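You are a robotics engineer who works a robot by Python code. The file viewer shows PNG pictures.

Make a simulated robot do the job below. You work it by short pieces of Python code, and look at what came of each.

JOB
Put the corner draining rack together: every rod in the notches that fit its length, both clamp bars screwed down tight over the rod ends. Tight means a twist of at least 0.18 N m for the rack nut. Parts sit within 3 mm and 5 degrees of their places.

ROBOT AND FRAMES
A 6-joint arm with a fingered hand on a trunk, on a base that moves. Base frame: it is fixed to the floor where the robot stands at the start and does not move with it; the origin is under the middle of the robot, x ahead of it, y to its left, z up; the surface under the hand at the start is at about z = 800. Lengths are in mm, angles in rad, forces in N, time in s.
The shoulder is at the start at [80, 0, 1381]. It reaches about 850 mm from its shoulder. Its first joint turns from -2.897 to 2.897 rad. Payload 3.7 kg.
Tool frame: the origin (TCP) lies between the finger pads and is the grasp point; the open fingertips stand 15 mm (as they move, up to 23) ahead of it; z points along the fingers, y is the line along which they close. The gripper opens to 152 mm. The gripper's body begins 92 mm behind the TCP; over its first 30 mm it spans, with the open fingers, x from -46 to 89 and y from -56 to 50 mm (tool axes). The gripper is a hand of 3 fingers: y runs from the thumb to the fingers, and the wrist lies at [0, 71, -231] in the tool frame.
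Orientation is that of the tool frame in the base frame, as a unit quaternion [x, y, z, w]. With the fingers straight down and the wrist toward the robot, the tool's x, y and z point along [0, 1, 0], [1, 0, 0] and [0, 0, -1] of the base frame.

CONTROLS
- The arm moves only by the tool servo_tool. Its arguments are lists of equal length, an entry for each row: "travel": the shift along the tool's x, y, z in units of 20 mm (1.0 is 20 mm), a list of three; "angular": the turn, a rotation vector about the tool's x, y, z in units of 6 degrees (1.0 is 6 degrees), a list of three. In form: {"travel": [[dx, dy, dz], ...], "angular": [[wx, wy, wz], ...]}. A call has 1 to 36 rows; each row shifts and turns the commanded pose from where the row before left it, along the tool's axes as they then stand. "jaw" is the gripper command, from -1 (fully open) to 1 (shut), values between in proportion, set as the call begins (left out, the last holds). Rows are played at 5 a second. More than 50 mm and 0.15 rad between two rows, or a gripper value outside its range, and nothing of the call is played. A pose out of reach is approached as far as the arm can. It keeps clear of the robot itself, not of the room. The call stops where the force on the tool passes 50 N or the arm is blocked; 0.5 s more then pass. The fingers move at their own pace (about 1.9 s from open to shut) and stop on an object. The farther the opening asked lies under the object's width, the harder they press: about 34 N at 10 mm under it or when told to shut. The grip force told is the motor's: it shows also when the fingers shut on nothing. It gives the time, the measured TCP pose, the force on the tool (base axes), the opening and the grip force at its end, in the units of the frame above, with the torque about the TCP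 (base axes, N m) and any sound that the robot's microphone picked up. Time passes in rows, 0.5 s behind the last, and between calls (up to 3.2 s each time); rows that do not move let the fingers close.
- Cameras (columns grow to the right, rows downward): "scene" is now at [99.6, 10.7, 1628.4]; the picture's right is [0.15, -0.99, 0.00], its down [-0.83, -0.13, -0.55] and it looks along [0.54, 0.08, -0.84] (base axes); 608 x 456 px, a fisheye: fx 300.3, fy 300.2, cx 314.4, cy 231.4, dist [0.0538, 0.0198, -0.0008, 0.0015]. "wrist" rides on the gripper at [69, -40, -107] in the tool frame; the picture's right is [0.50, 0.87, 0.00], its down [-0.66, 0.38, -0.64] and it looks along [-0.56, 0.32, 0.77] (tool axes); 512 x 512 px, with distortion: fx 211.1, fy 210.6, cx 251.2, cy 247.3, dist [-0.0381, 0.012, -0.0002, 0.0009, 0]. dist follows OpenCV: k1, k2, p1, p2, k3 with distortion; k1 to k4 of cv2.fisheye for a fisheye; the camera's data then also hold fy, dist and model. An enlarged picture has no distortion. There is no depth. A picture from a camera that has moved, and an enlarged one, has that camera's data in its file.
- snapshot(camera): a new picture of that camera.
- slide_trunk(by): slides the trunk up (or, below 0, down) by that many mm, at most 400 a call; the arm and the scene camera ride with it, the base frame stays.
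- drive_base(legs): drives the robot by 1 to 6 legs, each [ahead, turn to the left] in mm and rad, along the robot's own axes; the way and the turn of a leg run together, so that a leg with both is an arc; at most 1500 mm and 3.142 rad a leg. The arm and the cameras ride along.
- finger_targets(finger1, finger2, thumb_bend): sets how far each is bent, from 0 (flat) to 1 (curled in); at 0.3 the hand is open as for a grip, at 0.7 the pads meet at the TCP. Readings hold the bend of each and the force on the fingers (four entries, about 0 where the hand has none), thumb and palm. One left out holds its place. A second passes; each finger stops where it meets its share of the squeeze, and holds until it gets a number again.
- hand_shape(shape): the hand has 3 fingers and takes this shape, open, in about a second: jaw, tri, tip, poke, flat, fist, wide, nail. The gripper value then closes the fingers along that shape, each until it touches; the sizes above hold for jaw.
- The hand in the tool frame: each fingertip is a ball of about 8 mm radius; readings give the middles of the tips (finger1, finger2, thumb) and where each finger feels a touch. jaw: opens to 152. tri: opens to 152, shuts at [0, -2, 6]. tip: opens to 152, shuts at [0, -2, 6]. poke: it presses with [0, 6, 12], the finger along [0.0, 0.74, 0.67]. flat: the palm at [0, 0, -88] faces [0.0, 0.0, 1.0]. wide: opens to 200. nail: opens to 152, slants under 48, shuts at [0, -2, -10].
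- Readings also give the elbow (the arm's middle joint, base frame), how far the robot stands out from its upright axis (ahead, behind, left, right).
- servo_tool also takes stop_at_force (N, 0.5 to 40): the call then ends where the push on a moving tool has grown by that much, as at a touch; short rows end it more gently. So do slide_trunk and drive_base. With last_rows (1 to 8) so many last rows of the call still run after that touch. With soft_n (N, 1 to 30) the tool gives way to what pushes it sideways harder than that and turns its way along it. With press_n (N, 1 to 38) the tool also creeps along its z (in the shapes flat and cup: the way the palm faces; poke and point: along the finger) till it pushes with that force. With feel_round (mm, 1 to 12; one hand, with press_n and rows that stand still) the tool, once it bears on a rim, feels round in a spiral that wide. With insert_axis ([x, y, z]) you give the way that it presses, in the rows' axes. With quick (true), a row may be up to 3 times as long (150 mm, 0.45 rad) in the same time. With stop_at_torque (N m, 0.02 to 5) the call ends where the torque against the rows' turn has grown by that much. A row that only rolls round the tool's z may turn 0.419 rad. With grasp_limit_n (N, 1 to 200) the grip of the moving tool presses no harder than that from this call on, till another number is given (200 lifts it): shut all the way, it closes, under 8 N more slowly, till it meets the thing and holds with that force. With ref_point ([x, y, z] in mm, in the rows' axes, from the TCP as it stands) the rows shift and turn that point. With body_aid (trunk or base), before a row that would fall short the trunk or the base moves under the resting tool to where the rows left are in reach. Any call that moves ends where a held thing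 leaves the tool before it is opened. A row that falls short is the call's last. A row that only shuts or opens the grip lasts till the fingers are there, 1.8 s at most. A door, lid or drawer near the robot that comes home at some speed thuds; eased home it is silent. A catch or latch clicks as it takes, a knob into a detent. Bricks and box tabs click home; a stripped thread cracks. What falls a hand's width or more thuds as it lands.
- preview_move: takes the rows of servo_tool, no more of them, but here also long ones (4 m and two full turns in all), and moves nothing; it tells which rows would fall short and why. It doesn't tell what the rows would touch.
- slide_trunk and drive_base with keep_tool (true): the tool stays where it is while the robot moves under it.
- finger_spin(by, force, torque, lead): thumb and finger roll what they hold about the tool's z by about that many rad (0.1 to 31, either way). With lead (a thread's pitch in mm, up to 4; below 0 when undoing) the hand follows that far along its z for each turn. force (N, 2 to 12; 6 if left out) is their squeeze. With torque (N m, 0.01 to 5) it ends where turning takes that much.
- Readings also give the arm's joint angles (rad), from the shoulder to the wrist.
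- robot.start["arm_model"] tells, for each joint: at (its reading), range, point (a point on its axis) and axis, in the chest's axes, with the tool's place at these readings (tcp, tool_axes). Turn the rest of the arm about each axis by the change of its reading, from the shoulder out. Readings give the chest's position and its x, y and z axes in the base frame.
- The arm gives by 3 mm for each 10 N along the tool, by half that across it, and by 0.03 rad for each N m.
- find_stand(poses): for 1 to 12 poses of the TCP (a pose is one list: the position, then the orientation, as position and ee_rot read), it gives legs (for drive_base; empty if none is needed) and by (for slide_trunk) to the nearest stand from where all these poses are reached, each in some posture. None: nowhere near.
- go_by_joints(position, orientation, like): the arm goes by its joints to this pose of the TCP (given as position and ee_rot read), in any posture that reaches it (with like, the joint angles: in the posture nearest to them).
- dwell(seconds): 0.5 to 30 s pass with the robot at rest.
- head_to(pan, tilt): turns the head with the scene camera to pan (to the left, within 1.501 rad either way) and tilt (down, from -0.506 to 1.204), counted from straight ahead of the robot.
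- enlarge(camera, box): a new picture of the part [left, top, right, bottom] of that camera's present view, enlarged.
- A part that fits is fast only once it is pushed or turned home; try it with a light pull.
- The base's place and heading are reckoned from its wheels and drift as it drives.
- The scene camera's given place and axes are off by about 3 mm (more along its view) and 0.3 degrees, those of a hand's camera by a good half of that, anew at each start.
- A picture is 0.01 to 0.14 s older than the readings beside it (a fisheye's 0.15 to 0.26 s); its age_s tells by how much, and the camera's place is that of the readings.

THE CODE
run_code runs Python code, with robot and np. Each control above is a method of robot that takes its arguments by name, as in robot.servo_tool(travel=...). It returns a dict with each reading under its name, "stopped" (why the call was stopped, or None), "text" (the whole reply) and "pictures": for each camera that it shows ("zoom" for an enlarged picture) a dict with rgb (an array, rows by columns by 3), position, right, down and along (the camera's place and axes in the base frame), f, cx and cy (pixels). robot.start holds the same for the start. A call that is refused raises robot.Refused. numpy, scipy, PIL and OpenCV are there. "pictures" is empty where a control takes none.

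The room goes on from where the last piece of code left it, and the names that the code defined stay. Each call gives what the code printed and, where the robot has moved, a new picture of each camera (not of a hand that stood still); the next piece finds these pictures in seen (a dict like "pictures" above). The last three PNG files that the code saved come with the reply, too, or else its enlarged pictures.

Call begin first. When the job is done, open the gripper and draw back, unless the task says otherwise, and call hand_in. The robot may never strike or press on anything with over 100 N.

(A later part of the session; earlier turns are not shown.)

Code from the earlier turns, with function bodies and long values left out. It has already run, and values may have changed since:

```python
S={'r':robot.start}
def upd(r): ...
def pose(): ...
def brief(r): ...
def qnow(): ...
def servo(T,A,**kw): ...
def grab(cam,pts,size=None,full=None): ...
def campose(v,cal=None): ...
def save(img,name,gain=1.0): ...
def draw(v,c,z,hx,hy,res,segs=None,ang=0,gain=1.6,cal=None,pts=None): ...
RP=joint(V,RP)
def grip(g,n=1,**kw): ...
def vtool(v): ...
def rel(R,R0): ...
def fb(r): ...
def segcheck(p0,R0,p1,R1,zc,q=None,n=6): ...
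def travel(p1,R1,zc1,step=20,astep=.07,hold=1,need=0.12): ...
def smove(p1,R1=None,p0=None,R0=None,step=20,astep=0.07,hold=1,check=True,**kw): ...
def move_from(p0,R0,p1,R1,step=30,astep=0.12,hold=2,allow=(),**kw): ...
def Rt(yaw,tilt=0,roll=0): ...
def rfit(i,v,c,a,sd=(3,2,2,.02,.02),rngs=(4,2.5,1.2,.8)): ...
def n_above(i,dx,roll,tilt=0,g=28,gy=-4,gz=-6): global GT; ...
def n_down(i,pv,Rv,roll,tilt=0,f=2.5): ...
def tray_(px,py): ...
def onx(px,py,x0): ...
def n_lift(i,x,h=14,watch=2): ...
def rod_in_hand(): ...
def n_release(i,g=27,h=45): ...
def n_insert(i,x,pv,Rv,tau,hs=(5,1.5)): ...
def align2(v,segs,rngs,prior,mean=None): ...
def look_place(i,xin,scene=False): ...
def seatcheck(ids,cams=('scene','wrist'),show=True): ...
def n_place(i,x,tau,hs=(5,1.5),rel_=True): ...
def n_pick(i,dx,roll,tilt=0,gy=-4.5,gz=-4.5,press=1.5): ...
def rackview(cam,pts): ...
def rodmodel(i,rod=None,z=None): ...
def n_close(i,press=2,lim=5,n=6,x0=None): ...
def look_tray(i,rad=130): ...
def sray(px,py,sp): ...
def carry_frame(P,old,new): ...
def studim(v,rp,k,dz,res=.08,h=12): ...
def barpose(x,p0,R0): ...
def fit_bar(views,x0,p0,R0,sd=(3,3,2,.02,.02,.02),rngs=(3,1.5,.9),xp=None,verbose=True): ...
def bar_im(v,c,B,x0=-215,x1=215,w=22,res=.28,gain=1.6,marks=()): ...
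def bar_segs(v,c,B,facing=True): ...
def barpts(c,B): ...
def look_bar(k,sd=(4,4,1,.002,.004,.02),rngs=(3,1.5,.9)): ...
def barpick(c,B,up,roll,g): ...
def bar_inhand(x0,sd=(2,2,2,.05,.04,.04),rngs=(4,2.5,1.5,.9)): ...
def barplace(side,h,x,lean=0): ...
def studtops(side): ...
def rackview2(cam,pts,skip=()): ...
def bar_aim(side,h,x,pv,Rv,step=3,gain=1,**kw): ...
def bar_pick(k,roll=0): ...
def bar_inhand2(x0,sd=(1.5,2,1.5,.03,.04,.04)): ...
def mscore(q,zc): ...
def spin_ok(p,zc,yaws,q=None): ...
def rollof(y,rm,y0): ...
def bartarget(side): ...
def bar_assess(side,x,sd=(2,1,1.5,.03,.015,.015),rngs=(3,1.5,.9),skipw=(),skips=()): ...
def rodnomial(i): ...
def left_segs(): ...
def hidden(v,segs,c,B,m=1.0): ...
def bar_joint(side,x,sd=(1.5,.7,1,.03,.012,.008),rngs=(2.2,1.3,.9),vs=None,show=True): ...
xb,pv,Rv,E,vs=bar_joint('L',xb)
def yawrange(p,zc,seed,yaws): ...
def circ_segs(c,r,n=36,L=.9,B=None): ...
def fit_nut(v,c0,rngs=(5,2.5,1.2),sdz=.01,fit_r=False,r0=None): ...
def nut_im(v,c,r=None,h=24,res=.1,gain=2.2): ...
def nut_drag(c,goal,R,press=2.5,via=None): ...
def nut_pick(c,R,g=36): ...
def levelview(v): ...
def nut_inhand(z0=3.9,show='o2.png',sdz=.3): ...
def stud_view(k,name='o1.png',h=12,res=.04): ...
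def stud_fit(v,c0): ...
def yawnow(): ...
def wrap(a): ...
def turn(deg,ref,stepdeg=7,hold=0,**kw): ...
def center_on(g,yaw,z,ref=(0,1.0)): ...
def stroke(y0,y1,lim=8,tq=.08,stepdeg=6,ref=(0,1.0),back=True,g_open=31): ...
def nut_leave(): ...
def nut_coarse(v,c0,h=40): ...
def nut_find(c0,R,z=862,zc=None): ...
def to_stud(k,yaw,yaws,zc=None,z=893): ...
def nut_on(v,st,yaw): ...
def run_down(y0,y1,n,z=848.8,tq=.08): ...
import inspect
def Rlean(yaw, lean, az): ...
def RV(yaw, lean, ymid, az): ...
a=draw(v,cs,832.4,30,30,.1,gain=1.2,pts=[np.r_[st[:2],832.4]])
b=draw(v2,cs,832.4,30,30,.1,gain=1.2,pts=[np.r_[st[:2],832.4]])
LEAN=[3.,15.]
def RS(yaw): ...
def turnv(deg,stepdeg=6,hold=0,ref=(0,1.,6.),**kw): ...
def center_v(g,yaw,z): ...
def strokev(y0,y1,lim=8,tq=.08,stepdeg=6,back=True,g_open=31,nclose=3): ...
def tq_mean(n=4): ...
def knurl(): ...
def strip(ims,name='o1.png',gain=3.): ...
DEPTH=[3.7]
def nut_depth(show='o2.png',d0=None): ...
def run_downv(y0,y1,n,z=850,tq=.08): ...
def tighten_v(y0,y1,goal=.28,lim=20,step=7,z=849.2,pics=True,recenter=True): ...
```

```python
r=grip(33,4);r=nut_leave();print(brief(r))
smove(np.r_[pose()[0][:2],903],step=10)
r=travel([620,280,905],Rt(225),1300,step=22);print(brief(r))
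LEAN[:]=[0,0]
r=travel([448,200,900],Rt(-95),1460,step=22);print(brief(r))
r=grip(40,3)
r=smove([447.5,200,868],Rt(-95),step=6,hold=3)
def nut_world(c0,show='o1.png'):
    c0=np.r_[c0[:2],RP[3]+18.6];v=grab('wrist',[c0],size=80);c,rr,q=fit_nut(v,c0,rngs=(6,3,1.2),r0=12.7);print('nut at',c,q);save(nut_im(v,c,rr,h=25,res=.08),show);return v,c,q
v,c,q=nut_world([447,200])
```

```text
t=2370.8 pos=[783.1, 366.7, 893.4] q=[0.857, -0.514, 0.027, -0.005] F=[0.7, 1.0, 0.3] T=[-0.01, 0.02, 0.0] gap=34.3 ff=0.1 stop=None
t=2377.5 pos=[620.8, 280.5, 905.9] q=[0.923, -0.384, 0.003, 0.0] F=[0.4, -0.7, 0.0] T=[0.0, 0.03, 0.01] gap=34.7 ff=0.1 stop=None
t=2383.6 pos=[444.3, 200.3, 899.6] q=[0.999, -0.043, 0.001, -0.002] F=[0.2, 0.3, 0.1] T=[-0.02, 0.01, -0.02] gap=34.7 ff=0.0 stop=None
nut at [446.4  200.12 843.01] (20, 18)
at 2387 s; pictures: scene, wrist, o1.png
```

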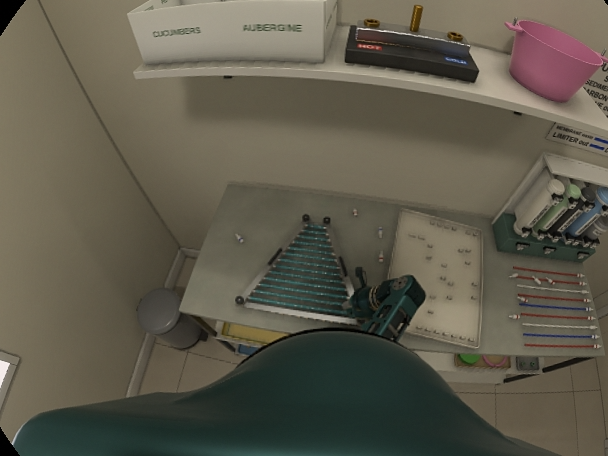

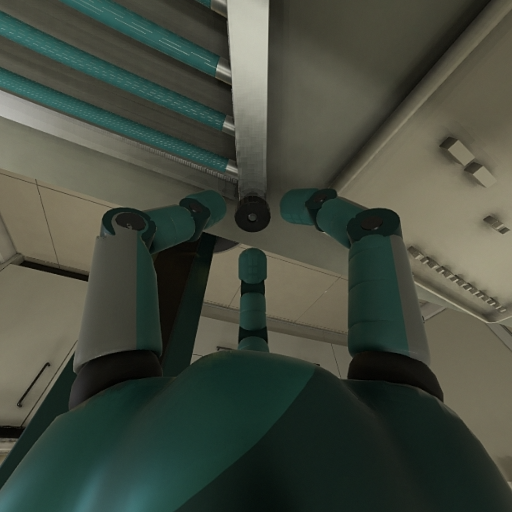

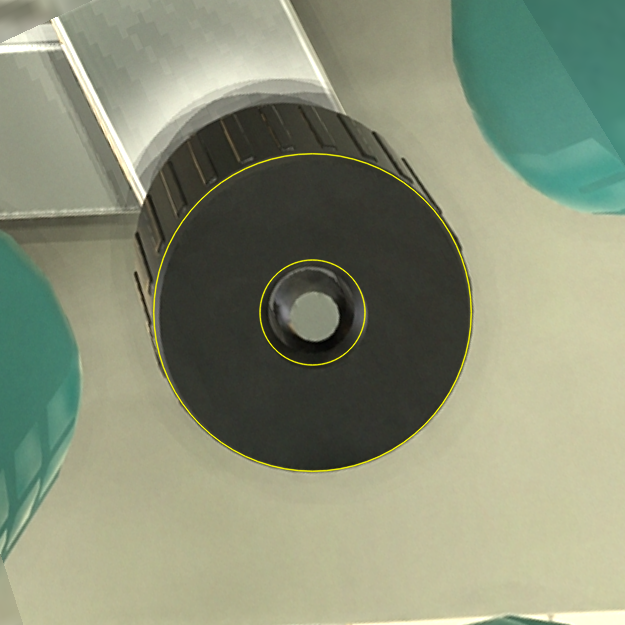

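```python
def down_to_nut(v,c,yaw,z=849.):
    pv,Rv=vtool(v);R=RS(yaw);tg=np.r_[c[:2]-(R@np.array([0,1.,6]))[:2],z]
    r=move_from(pv,Rv,tg+[0,0,14],R,step=4,hold=1);r=move_from(tg+[0,0,14],R,tg,R,step=2,hold=2,stop_at_force=3.5);print('down',r['position'],fb(r)[:100]);return r
r=down_to_nut(v,c,-95)
for i in range(3):
    T=tighten_v(-95,-170,goal=.265,step=10,z=848.8)
    if T>.265: break
```

```text
down [448.3, 198.6, 851.7] gap=40.3 ff=0.0 F=[0.48, -0.18, 0.11] fingers=[0.0, 0.0, 0.0, 0.1, 0.1, 0.0] tips=[[25.1, 13.8, 5.1]
nut top centre in tool [ 0.59 -0.26  5.2 ] inl 19 stud tip under top by -0.45 score 0.92 z read 851.5
zero 0.015 gap=19.9 ff=13.6 F=[0.13, -0.29, 0.07] fingers=[12.5, 14.5, 0.0, 0.0, 12.2, 0.0] tips=[[14.8, 9.5, 6.0], [-18.
  -104.6 None Tz 0.14 [0.08 0.09] 0.103 F [-0.21  0.43  0.02] [18.5, 19.9, 0.1, 0.1, 16.3, 0.0] 20.3 
  -115.1 None Tz 0.15 [0.13 0.12] 0.133 F [-0.69 -2.45  0.05] [19.0, 19.3, 0.0, 0.0, 17.0, 0.0] 20.4 
  -124.9 None Tz 0.18 [0.16 0.18] 0.173 F [-1.86 -3.37  0.18] [19.2, 19.5, 0.0, 0.0, 15.5, 0.0] 19.7 
  -134.8 None Tz 0.2 [0.17 0.14] 0.17 F [-2.71 -4.06 -0.12] [20.1, 19.8, 0.1, 0.0, 16.1, 0.1] 19.4 
  -144.7 None Tz 0.17 [0.16 0.17] 0.167 F [-2.06 -3.27 -0.12] [20.1, 19.5, 0.1, 0.0, 15.8, 0.0] 19.5 
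  -154.7 None Tz 0.21 [0.22 0.21] 0.213 F [-2.45 -3.9   0.1 ] [20.5, 19.4, 0.0, 0.0, 15.6, 0.1] 19.5 
  -164.7 None Tz 0.24 [0.22 0.2 ] 0.22 F [-2.44 -3.64 -0.2 ] [20.8, 19.3, 0.1, 0.0, 16.4, 0.0] 19.7 
  -169.7 None Tz 0.24 [0.23 0.2 ] 0.223 F [-2.37 -4.05  0.04] [21.5, 19.2, 0.0, 0.0, 16.6, 0.1] 19.7 
nut top centre in tool [-0.78  1.83  3.32] inl 19 stud tip under top by -0.45 score 0.9 z read 849.3
zero -0.005 gap=23.0 ff=20.4 F=[1.42, 0.96, 0.08] fingers=[17.3, 18.1, 0.0, 0.1, 15.0, 0.1] tips=[[14.3, 9.4, 4.6], [-16.6
  -104.8 None Tz 0.1 [0.15 0.12] 0.123 F [ 0.01 -2.43 -0.06] [17.9, 17.2, 0.0, 0.1, 16.5, 0.0] 22.4 
  -114.3 None Tz 0.23 [0.23 0.2 ] 0.22 F [-0.34 -0.2  -0.01] [17.4, 17.6, 0.0, 0.0, 16.7, 0.0] 22.3 
  -124.7 None Tz 0.21 [0.2  0.19] 0.2 F [-0.69 -0.47  0.38] [18.5, 18.5, 0.0, 0.0, 17.6, 0.1] 22.6 
  -134.9 None Tz 0.29 [0.26 0.19] 0.247 F [-0.79 -2.38  0.12] [19.6, 18.7, 0.1, 0.0, 16.9, 0.1] 22.5 
  -144.7 None Tz 0.32 [0.29 0.27] 0.293 F [-0.5  -2.56  0.15] [19.6, 18.1, 0.1, 0.1, 17.5, 0.1] 22.5
at 2437 s; pictures: scene, wrist, o2.png, o1.png
```

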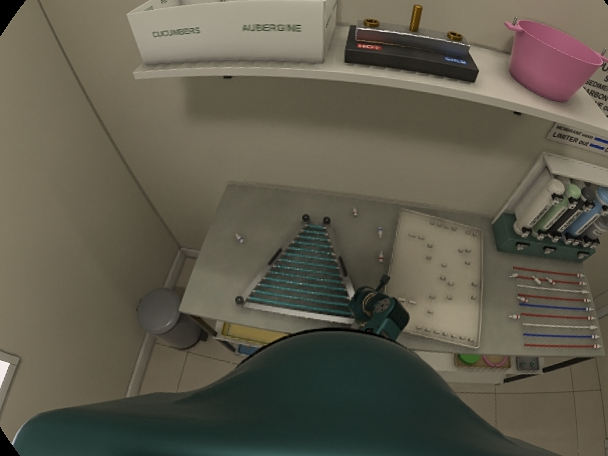

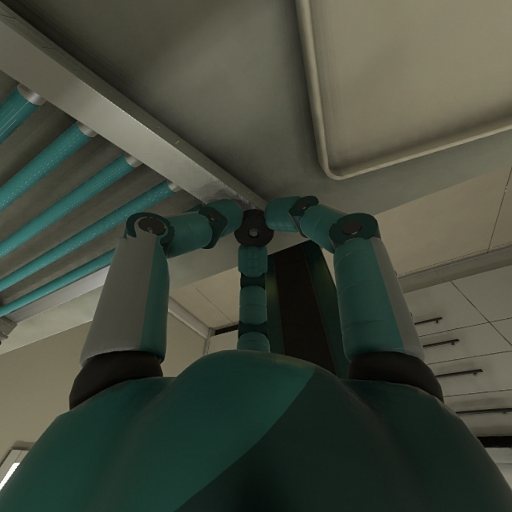

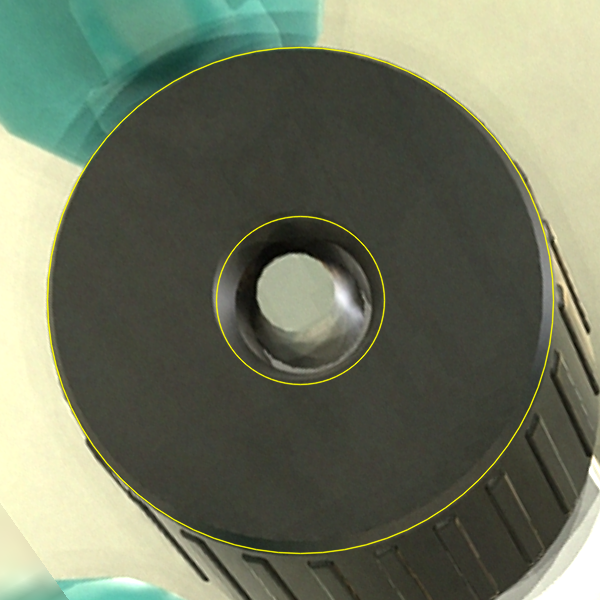

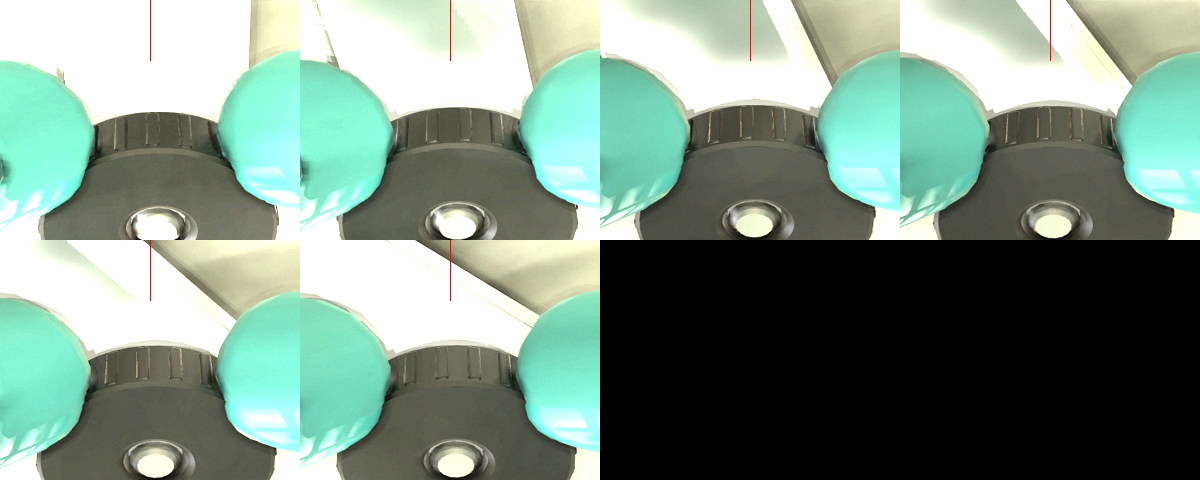

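```python
r=grip(33,4);r=nut_leave();print(brief(r))
smove(np.r_[pose()[0][:2],905],step=10)
r=travel([480,400,908],Rt(-100),1440,step=22);print(brief(r))
r=travel([428,576,902],Rt(-48),1400,step=22);print(brief(r))
r=grip(40,3)
r=smove([427.5,576,868],Rt(-48),step=6,hold=3)
v,c,q=nut_world([427,576])
```

```text
t=2442.0 pos=[448.2, 199.5, 895.9] q=[0.887, -0.462, 0.0, -0.002] F=[0.4, -0.3, 0.0] T=[0.0, 0.01, -0.01] gap=34.3 ff=0.1 stop=None
t=2447.2 pos=[478.8, 399.5, 908.9] q=[0.996, -0.086, -0.001, 0.002] F=[0.0, -0.1, 0.2] T=[0.0, -0.01, -0.04] gap=34.3 ff=0.0 stop=None
t=2452.1 pos=[429.8, 576.0, 901.5] q=[0.935, 0.355, 0.001, 0.002] F=[-0.6, 0.7, 0.7] T=[0.01, -0.01, -0.05] gap=34.3 ff=0.2 stop=None
nut at [428.4  576.23 843.01] (20, 18)
at 2456 s; pictures: scene, wrist, o1.png
```

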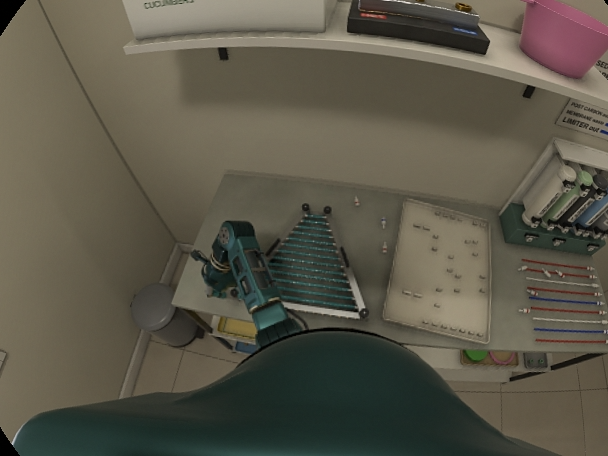

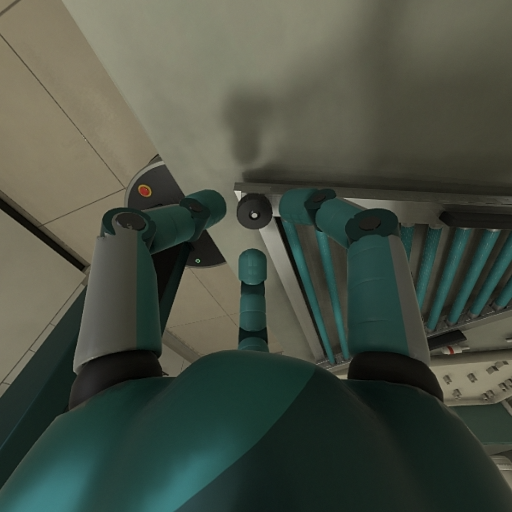

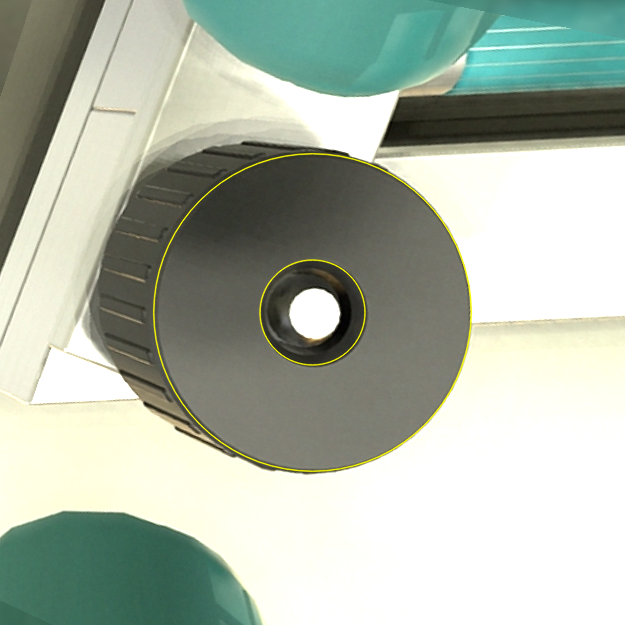

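```python
r=down_to_nut(v,c,-48)
for i in range(3):
    T=tighten_v(-48,-116,goal=.27,step=10,z=849)
    if T>.27: break
```

```text
down [428.1, 576.1, 849.9] gap=40.0 ff=0.1 F=[-0.18, -0.09, -0.21] fingers=[0.0, 0.0, 0.1, 0.1, 0.0, 0.0] tips=[[24.0, 13.6, 6.
nut top centre in tool [1.52 0.74 3.92] inl 20 stud tip under top by -0.85 score 1.35 z read 849.7
zero -0.005 gap=22.5 ff=14.2 F=[-0.27, 0.51, 0.23] fingers=[12.0, 13.2, 0.0, 0.1, 11.0, 0.0] tips=[[16.2, 9.3, 4.8], [-18.
  -58.0 None Tz 0.15 [0.11 0.11] 0.123 F [ 0.38 -0.44  0.02] [17.3, 17.5, 0.1, 0.1, 17.0, 0.0] 21.7 
  -68.0 None Tz 0.19 [0.16 0.18] 0.177 F [ 1.38 -3.21  0.07] [18.4, 18.8, 0.0, 0.0, 16.1, 0.0] 21.7 
  -77.9 None Tz 0.18 [0.17 0.17] 0.173 F [ 0.91 -2.85  0.24] [18.7, 19.4, 0.0, 0.0, 16.4, 0.1] 21.8 
  -87.8 None Tz 0.21 [0.18 0.16] 0.183 F [ 2.47 -0.12 -0.06] [18.9, 18.0, 0.0, 0.0, 17.5, 0.0] 21.8 
  -97.9 None Tz 0.26 [0.2  0.17] 0.21 F [ 0.32 -0.12  0.31] [18.7, 18.0, 0.1, 0.0, 17.9, 0.1] 21.7 
  -107.8 None Tz 0.29 [0.22 0.21] 0.24 F [ 1.62 -2.62 -0.04] [20.0, 17.9, 0.0, 0.0, 17.0, 0.0] 22.4 
  -115.8 None Tz 0.3 [0.24 0.24] 0.26 F [ 0.9  -2.98 -0.02] [19.6, 18.3, 0.0, 0.1, 16.9, 0.0] 22.4 
nut top centre in tool [-0.81  1.71  2.99] inl 19 stud tip under top by -0.85 score 1.3 z read 848.7
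zero 0.0 gap=21.4 ff=20.0 F=[-0.01, -0.59, 0.12] fingers=[17.3, 18.5, 0.0, 0.1, 16.6, 0.0] tips=[[14.8, 9.7, 6.0], [-17
  -55.8 stopped in row 4: the torque grew by the amount as Tz 0.24 [0.23 0.17] 0.213 F [ 0.74 -0.41  0.12] [18.5, 19.1, 0.0, 0.1, 17.8, 0.0] 21.4 
  -65.9 None Tz 0.32 [0.26 0.23] 0.27 F [ 2.98 -0.35 -0.15] [20.5, 18.6, 0.0, 0.0, 17.4, 0.0] 21.5 
  -75.6 None Tz 0.29 [0.26 0.2 ] 0.25 F [ 2.79 -0.17  0.12] [20.7, 19.1, 0.0, 0.0, 18.2, 0.0] 21.5 
  -85.6 None Tz 0.27 [0.23 0.22] 0.24 F [ 0.01 -0.64  0.21] [19.6, 18.3, 0.0, 0.1, 18.1, 0.0] 21.3 
  -95.6 None Tz 0.35 [0.3  0.26] 0.303 F [ 1.4  -3.04  0.34] [19.7, 21.2, 0.0, 0.0, 17.4, 0.1] 21.3
at 2501 s; pictures: scene, wrist, o2.png, o1.png
```

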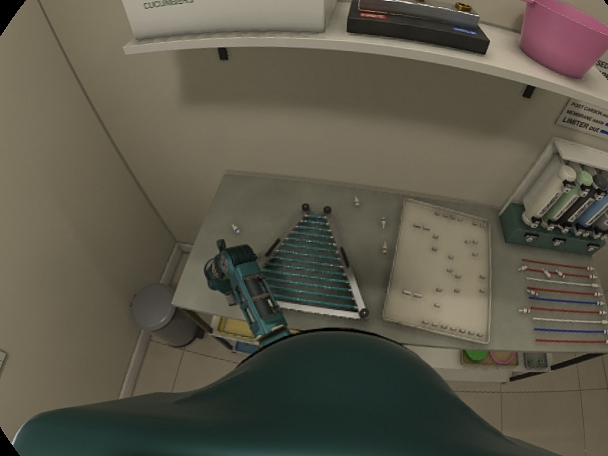

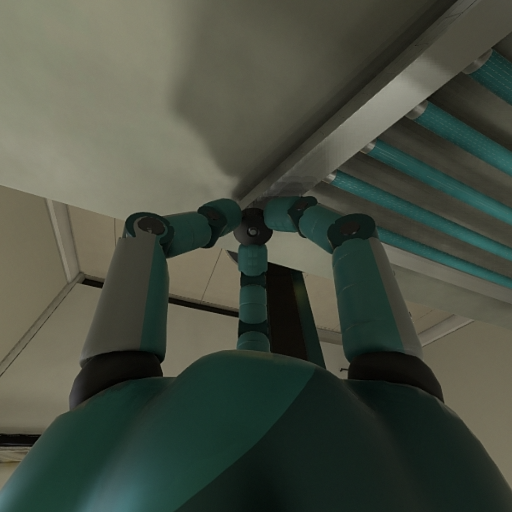

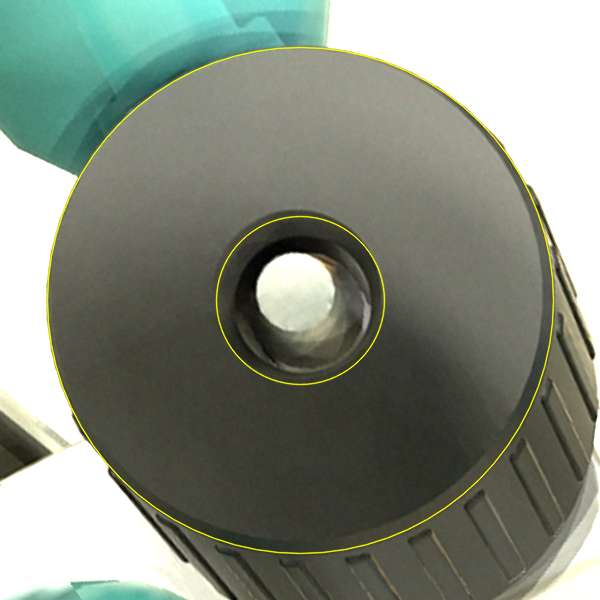

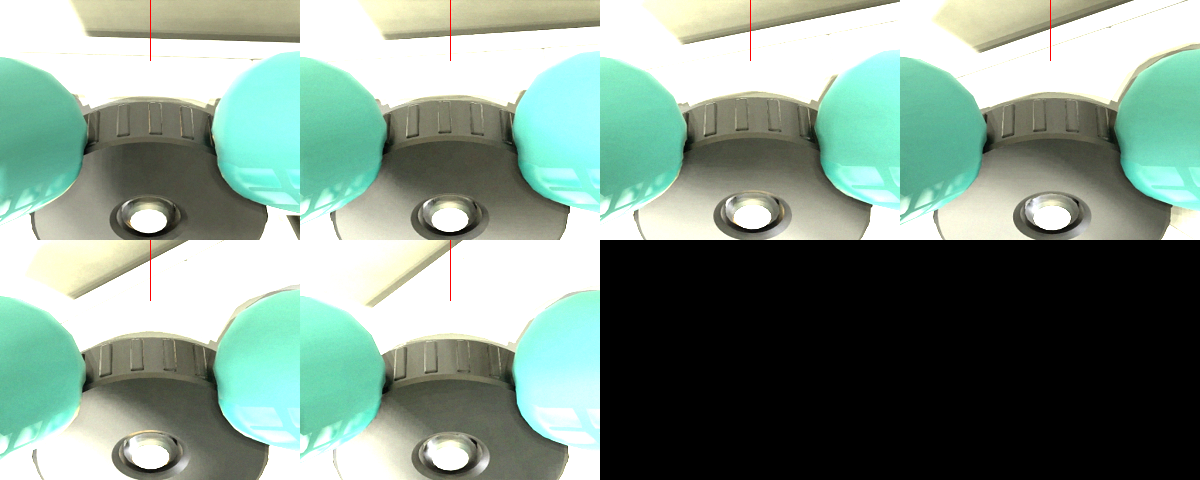

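```python
r=grip(33,4);r=nut_leave();print(brief(r))
smove(np.r_[pose()[0][:2],905],step=10)
r=travel([620,470,908],Rt(-120),1260,step=22);print(brief(r))
LEAN[:]=[3.,15.]
r=travel([770,443,900],RS(228),1110,step=20);print(brief(r))
r=grip(40,3)
r=smove([776,443,870],RS(228),step=6,hold=3)
v,c,q=nut_world([776,443])
```

```text
t=2506.9 pos=[428.7, 576.5, 895.6] q=[0.999, -0.053, 0.002, 0.003] F=[0.0, -1.1, 0.5] T=[-0.04, -0.02, -0.02] gap=34.5 ff=0.1 stop=None
t=2513.3 pos=[621.7, 470.6, 906.7] q=[0.966, -0.259, -0.004, -0.003] F=[1.0, 0.3, -0.5] T=[-0.01, 0.0, -0.05] gap=34.5 ff=0.1 stop=None
t=2519.1 pos=[769.2, 442.1, 899.4] q=[0.933, -0.358, 0.024, -0.01] F=[-0.2, -0.9, -1.2] T=[0.04, 0.02, 0.04] gap=34.5 ff=0.0 stop=None
nut at [776.86 442.74 843.01] (14, 11)
at 2523 s; pictures: scene, wrist, o1.png
```

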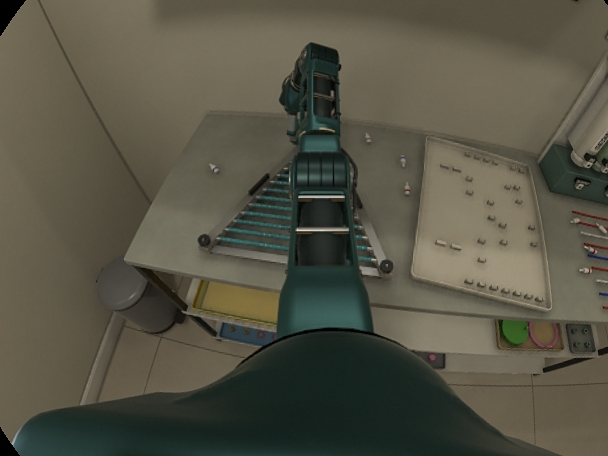

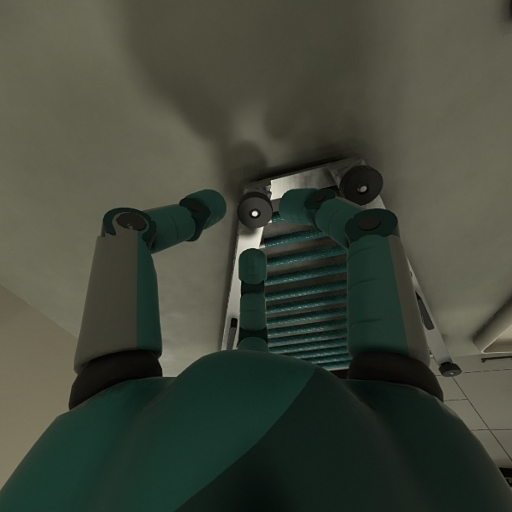

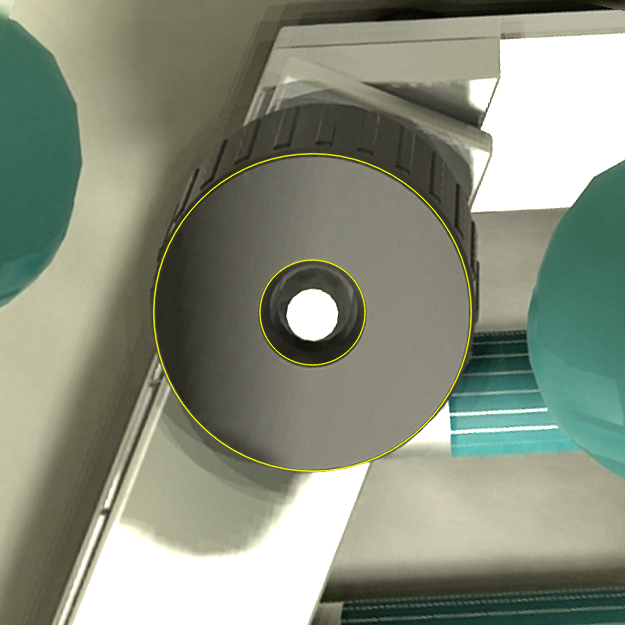

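```python
r=down_to_nut(v,c,228,z=849.5)
T=tighten_v(245,212,goal=.25,step=5,z=849.3)
```

```text
down [775.6, 441.4, 849.7] gap=39.3 ff=0.2 F=[0.11, -0.02, -0.13] fingers=[0.0, 0.0, 0.0, 0.1, 0.0, 0.1] tips=[[24.5, 14.1, 7.4
nut top centre in tool [ 1.1  -0.08  4.84] inl 16 stud tip under top by -0.25 score 0.86 z read 850.2
zero -0.025 gap=13.9 ff=19.8 F=[-0.64, -0.15, 0.68] fingers=[18.3, 18.7, 0.1, 0.0, 18.2, 0.0] tips=[[14.2, 8.4, 5.8], [-13
  -119.8 None Tz 0.13 [0.15 0.1 ] 0.127 F [ 0.54 -0.2   0.39] [18.1, 18.5, 0.0, 0.0, 18.7, 0.0] 13.7 
  -124.7 None Tz 0.04 [0.1 0.1] 0.08 F [-0.29  0.56  0.05] [16.2, 17.4, 0.0, 0.1, 16.7, 0.0] 13.7 
  -129.2 None Tz 0.29 [0.26 0.24] 0.263 F [-0.23  2.39  0.03] [18.1, 20.3, 0.0, 0.1, 20.4, 0.0] 13.9
at 2539 s; pictures: scene, wrist, o2.png, o1.png
```

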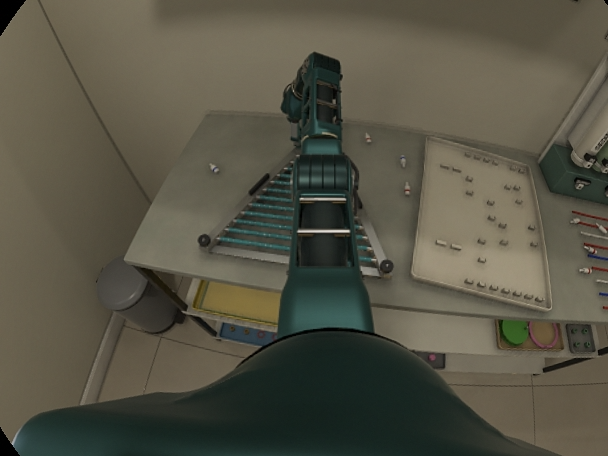

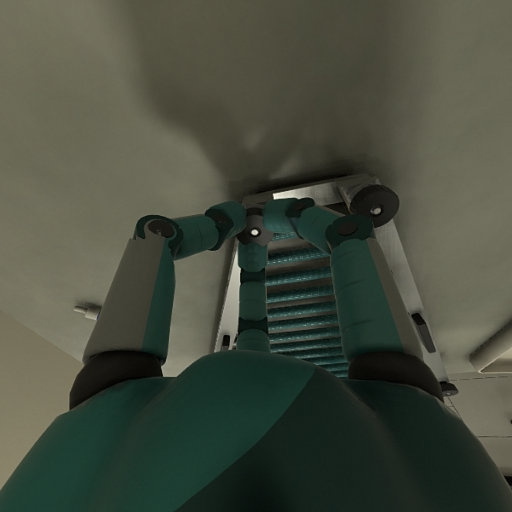

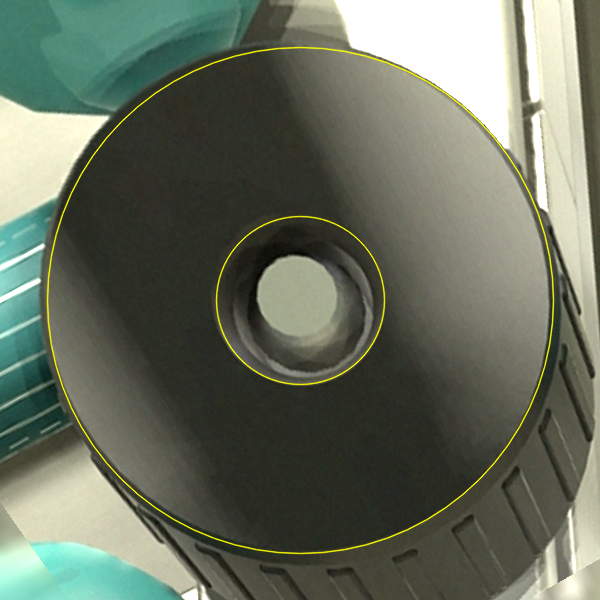

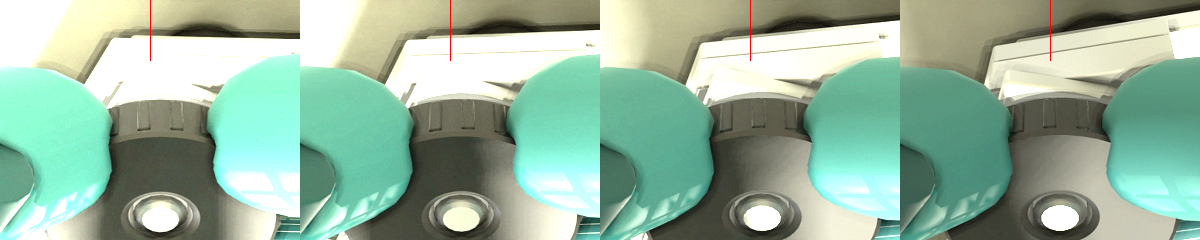

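```python
r=grip(33,6);print(fb(r));r=nut_leave();print(brief(r))
LEAN[:]=[3.,9.]
r=smove([780,368,895],RS(228),step=12,hold=1);r=grip(40,3)
r=smove([780,368,870],RS(228),step=6,hold=3)
v,c,q=nut_world([780,368],'o3.png');assert q[1]>=8
r=down_to_nut(v,c,228,z=849.5)
T=tighten_v(248,208,goal=.255,step=5,z=849.2,lim=19)
```

```text
gap=33.2 ff=0.1 F=[-0.5, 0.46, 0.64] fingers=[0.0, 0.1, 0.1, 0.1, 0.0, 0.1] tips=[[21.3, 12.4, 6.3], [-20.9, 11.7, 6.1], [-0.2, -24.0, 6.0]] touch=None
t=2544.2 pos=[777.4, 441.5, 895.9] q=[0.939, -0.342, 0.024, -0.009] F=[-0.3, -0.5, 0.3] T=[0.02, -0.03, 0.01] gap=34.5 ff=0.1 stop=None
nut at [780.4  367.47 843.01] (13, 9)
down [781.6, 368.4, 850.4] gap=40.2 ff=0.1 F=[-0.06, -0.15, 0.28] fingers=[0.1, 0.0, 0.0, 0.1, 0.0, 0.0] tips=[[23.6, 13.2, 5.7
nut top centre in tool [1.14 0.68 5.39] inl 20 stud tip under top by -0.7 score 1.35 z read 850.8
zero -0.02 gap=18.9 ff=13.4 F=[-0.15, -0.09, 0.1] fingers=[12.3, 12.9, 0.0, 0.0, 11.8, 0.0] tips=[[14.9, 8.1, 5.8], [-13.
  -116.9 None Tz 0.12 [0.14 0.13] 0.13 F [-0.75  0.11  0.08] [16.1, 17.1, 0.1, 0.0, 16.7, 0.0] 18.7 
  -121.5 None Tz 0.26 [0.2  0.25] 0.237 F [-1.44  0.    0.1 ] [17.0, 18.9, 0.1, 0.0, 17.2, 0.1] 18.7 
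  -126.7 None Tz 0.31 [0.24 0.28] 0.277 F [-0.74 -0.31 -0.13] [18.3, 19.1, 0.0, 0.0, 18.7, 0.1] 18.9
at 2564 s; pictures: scene, wrist, o3.png, o2.png, o1.png
```

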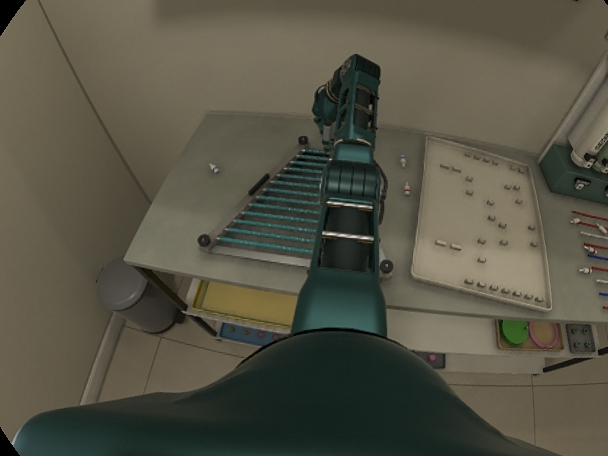

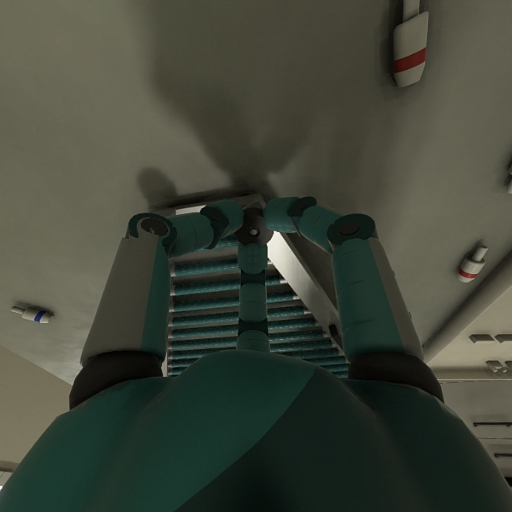

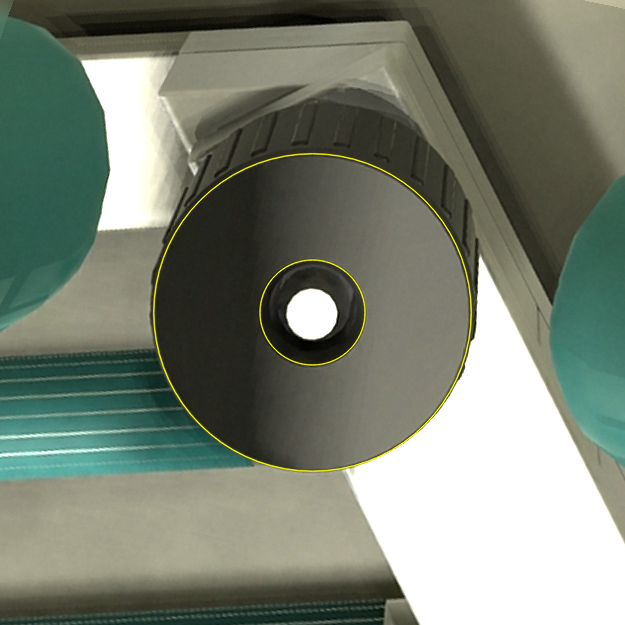

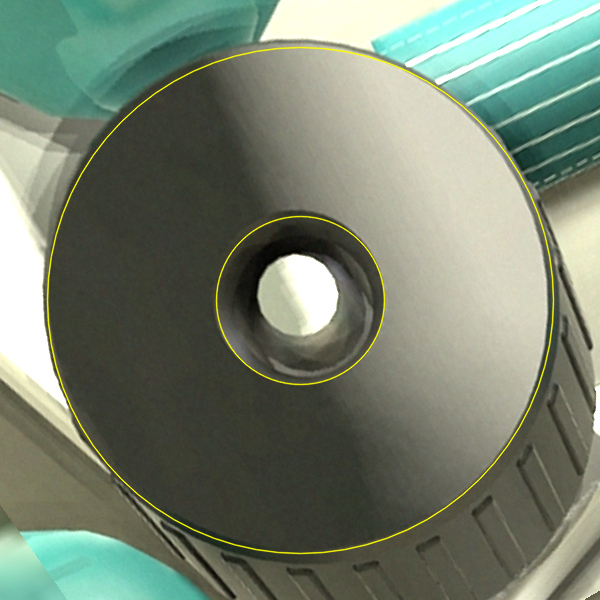

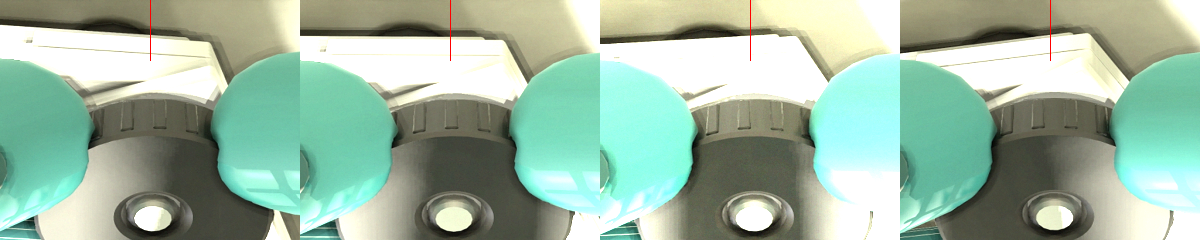

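```python
r=grip(33,6);r=nut_leave();print(brief(r))
r=smove([740,375,915],Rt(225),step=12)
r=travel([600,395,965],Rt(-120),1300,step=20);r=grip(140,8);print(brief(r))
r=upd(robot.dwell(seconds=.5))
pts=[[x,y,822] for x in range(430,800,30) for y in range(int(398-(800-x)*.45-45),int(398+(800-x)*.45+45),30)]
v=grab('wrist',pts,size=130);print(len(v['tiles']))
save(draw(v,[610,395],822,205,225,.4,ang=RP[2] if abs(RP[2])<.2 else np.radians(RP[2])),'o1.png');print(RP)
```

```text
t=2570.3 pos=[782.0, 368.4, 894.4] q=[0.946, -0.323, 0.025, -0.009] F=[0.4, -0.2, -0.1] T=[0.03, 0.01, -0.01] gap=33.5 ff=0.1 stop=None
t=2580.8 pos=[599.3, 395.3, 967.1] q=[0.966, -0.26, -0.002, 0.003] F=[-0.9, 0.5, -0.6] T=[-0.02, 0.0, -0.04] gap=139.7 ff=0.1 stop=None
11
[756.45 405.57   0.05 824.41  25.    46.28  11.    11.62  11.6  -10.1 ]
at 2581 s; pictures: scene, wrist, o1.png
```

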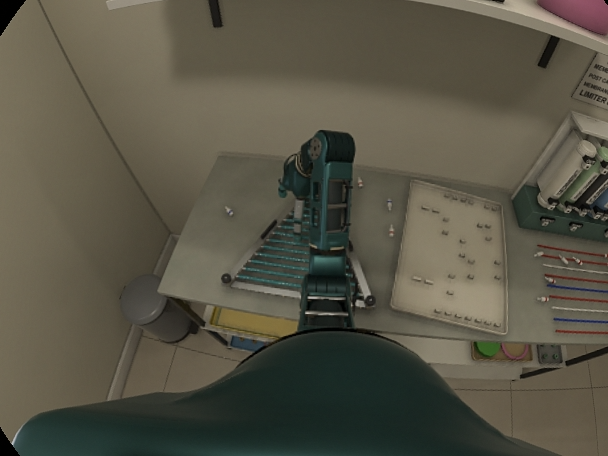

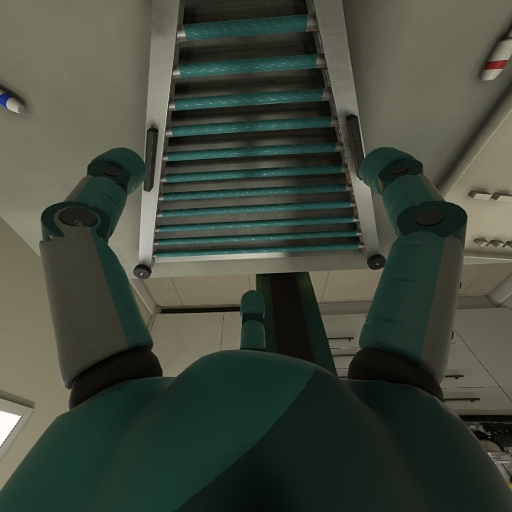

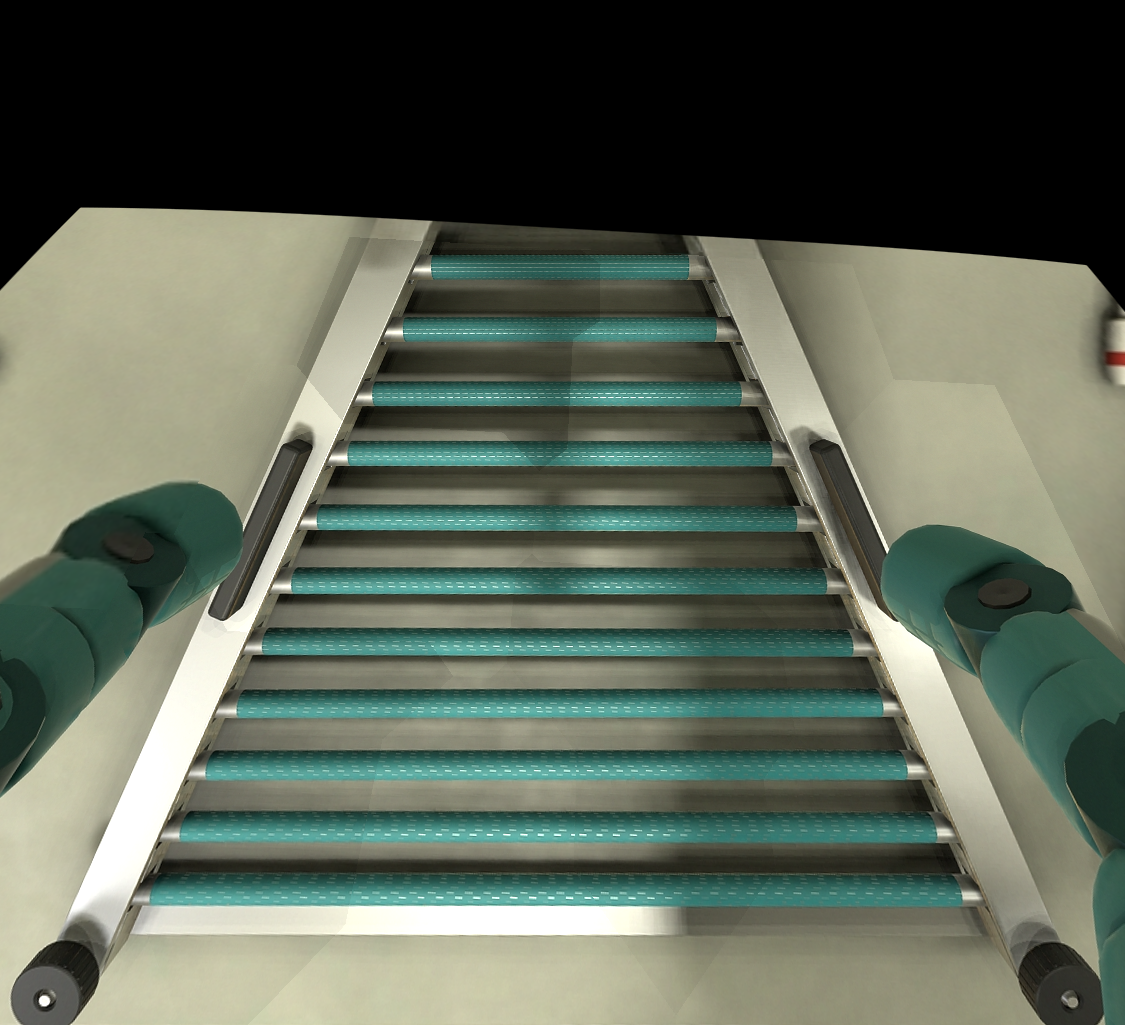

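```python
r=travel([715,403,945],Rt(-125),1200,step=18);r=upd(robot.dwell(seconds=.5));print(brief(r))
pts=[[x,y,822] for x in range(640,800,25) for y in range(int(402-(800-x)*.45-45),int(402+(800-x)*.45+45),25)]
v=grab('wrist',pts,size=130)
save(draw(v,[720,403],822,90,120,.25,ang=RP[2]),'o1.png')
r=travel([560,330,1020],Rt(-130),1400,step=20);print(brief(r))
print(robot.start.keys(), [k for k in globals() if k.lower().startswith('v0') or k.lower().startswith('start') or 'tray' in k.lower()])
```

```text
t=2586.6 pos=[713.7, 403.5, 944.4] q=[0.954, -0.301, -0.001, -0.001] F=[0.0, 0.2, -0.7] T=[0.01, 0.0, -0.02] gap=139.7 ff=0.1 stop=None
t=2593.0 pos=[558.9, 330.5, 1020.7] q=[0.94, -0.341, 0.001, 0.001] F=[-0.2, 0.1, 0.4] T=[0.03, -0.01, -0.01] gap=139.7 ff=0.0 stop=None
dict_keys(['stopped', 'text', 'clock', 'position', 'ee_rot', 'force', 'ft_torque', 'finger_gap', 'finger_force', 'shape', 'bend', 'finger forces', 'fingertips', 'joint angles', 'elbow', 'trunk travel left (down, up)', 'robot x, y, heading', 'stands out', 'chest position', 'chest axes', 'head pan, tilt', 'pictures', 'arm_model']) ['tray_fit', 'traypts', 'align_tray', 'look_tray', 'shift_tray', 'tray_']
at 2593 s; pictures: scene, wrist, o1.png
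```

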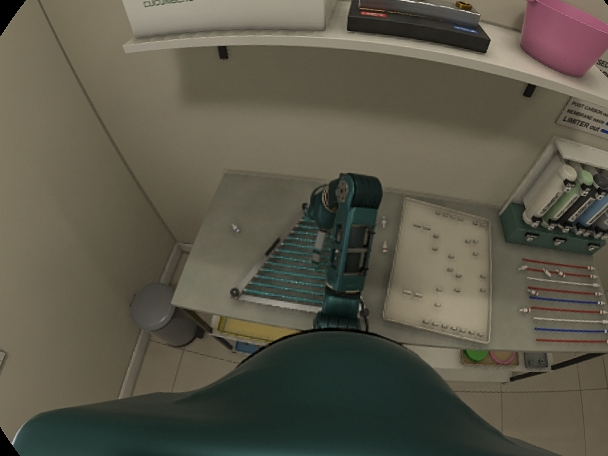

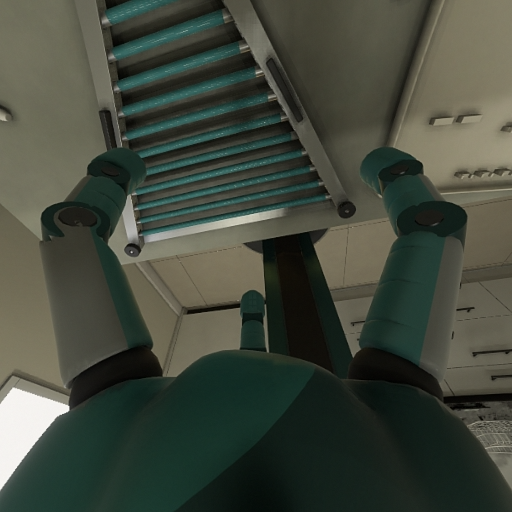

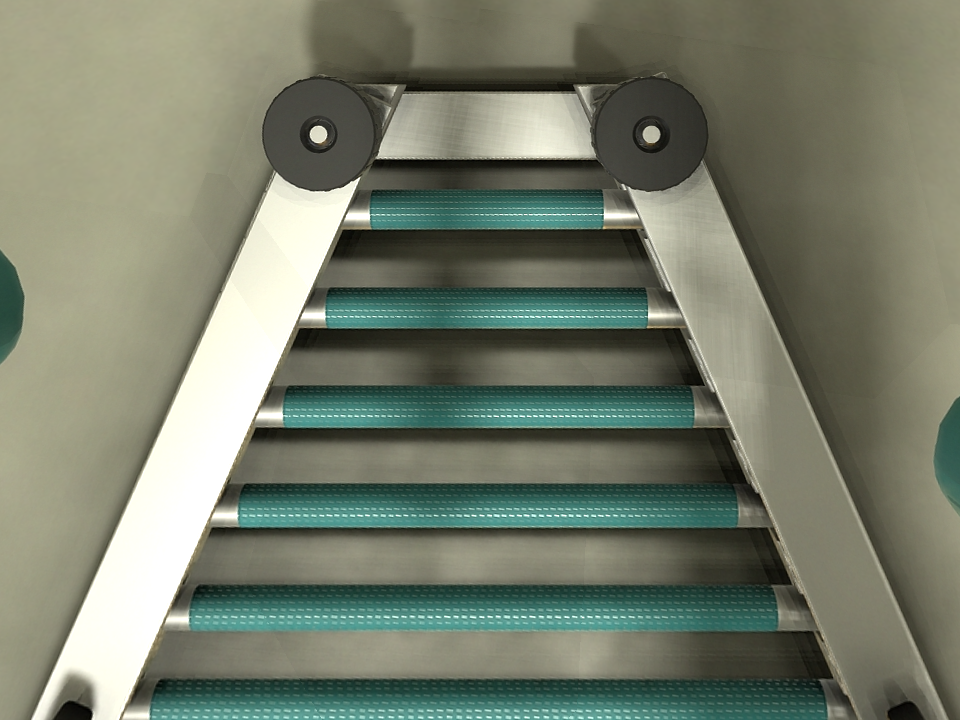

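```python
r=travel([440,60,1030],Rt(-140),1460,step=20);print(brief(r))
r=grip(152,4);r=upd(robot.dwell(seconds=1))
vs=grab('scene',[[x,y,800] for x in range(380,960,60) for y in range(-400,800,60)],size=160)
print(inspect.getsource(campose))
v0=dict(cam='scene',full=robot.start['pictures']['scene'],tiles=[],r={k:w for k,w in robot.start.items() if k not in('pictures','text')})
try:
    a=draw(v0,[660,180],808,310,620,1.1,gain=1.4)
except Exception as e: print('start',e);a=None
b=draw(vs,[660,180],808,310,620,1.1,gain=1.4)
save(np.vstack([a,b]) if a is not None else b,'o1.png')
save(robot.start['pictures']['scene']['rgb'],'o2.png')
```

```text
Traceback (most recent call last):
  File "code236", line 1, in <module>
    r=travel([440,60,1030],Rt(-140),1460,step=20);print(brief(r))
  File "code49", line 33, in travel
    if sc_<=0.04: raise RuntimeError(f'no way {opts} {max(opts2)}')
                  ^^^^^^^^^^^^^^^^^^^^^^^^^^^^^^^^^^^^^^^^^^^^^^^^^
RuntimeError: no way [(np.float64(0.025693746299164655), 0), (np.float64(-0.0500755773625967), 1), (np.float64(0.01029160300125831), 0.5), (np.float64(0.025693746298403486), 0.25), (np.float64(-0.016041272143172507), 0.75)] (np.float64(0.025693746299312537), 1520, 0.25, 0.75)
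at 2593 s; pictures: none, as the robot has not moved
```

```python
p0,R0=pose();print(p0,qnow(),S['r']['chest position'])
best=[]
for p in ([480,20,990],[500,0,1000],[520,40,1000],[500,-40,980]):
  for yaw in (-150,-170):
    for zc in (1400,1480,1540):
        s,q=segcheck(p0,R0,np.array(p,float),Rt(yaw),zc);best.append((round(float(s),2),p,yaw,zc))
best.sort(reverse=True);print(best[:8])
_,p,yaw,zc=best[0]
r=travel(p,Rt(yaw),zc,step=20);print(brief(r))
r=grip(152,4);r=upd(robot.dwell(seconds=1))
vs=grab('scene',[[x,y,800] for x in range(380,960,60) for y in range(-400,800,60)],size=160)
v0=dict(cam='scene',full=robot.start['pictures']['scene'],tiles=[],r={k:w for k,w in robot.start.items() if k not in('pictures','text')})
try:
    a=draw(v0,[660,180],808,310,620,1.1,gain=1.4)
except Exception as e: print('start',e);a=None
b=draw(vs,[660,180],808,310,620,1.1,gain=1.4)
save(np.vstack([a,b]) if a is not None else b,'o1.png')
save(robot.start['pictures']['scene']['rgb'],'o2.png')
```

```text
[ 558.9  330.5 1020.7] [ 0.04  0.38  0.    1.97  0.52 -1.81  2.56] [64.0, 265.1, 1396.7]
[(0.55, [520, 40, 1000], -150, 1540), (0.55, [500, 0, 1000], -150, 1540), (0.55, [500, -40, 980], -150, 1540), (0.55, [500, -40, 980], -170, 1540), (0.54, [520, 40, 1000], -170, 1540), (0.53, [500, 0, 1000], -170, 1540), (0.53, [480, 20, 990], -150, 1540), (0.52, [480, 20, 990], -170, 1540)]
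t=2598.9 pos=[520.3, 38.8, 1000.4] q=[0.866, -0.5, 0.0, -0.001] F=[-0.6, -0.9, -0.2] T=[-0.03, 0.02, -0.02] gap=139.7 ff=0.0 stop=None
at 2601 s; pictures: scene, wrist, o1.png, o2.png
```

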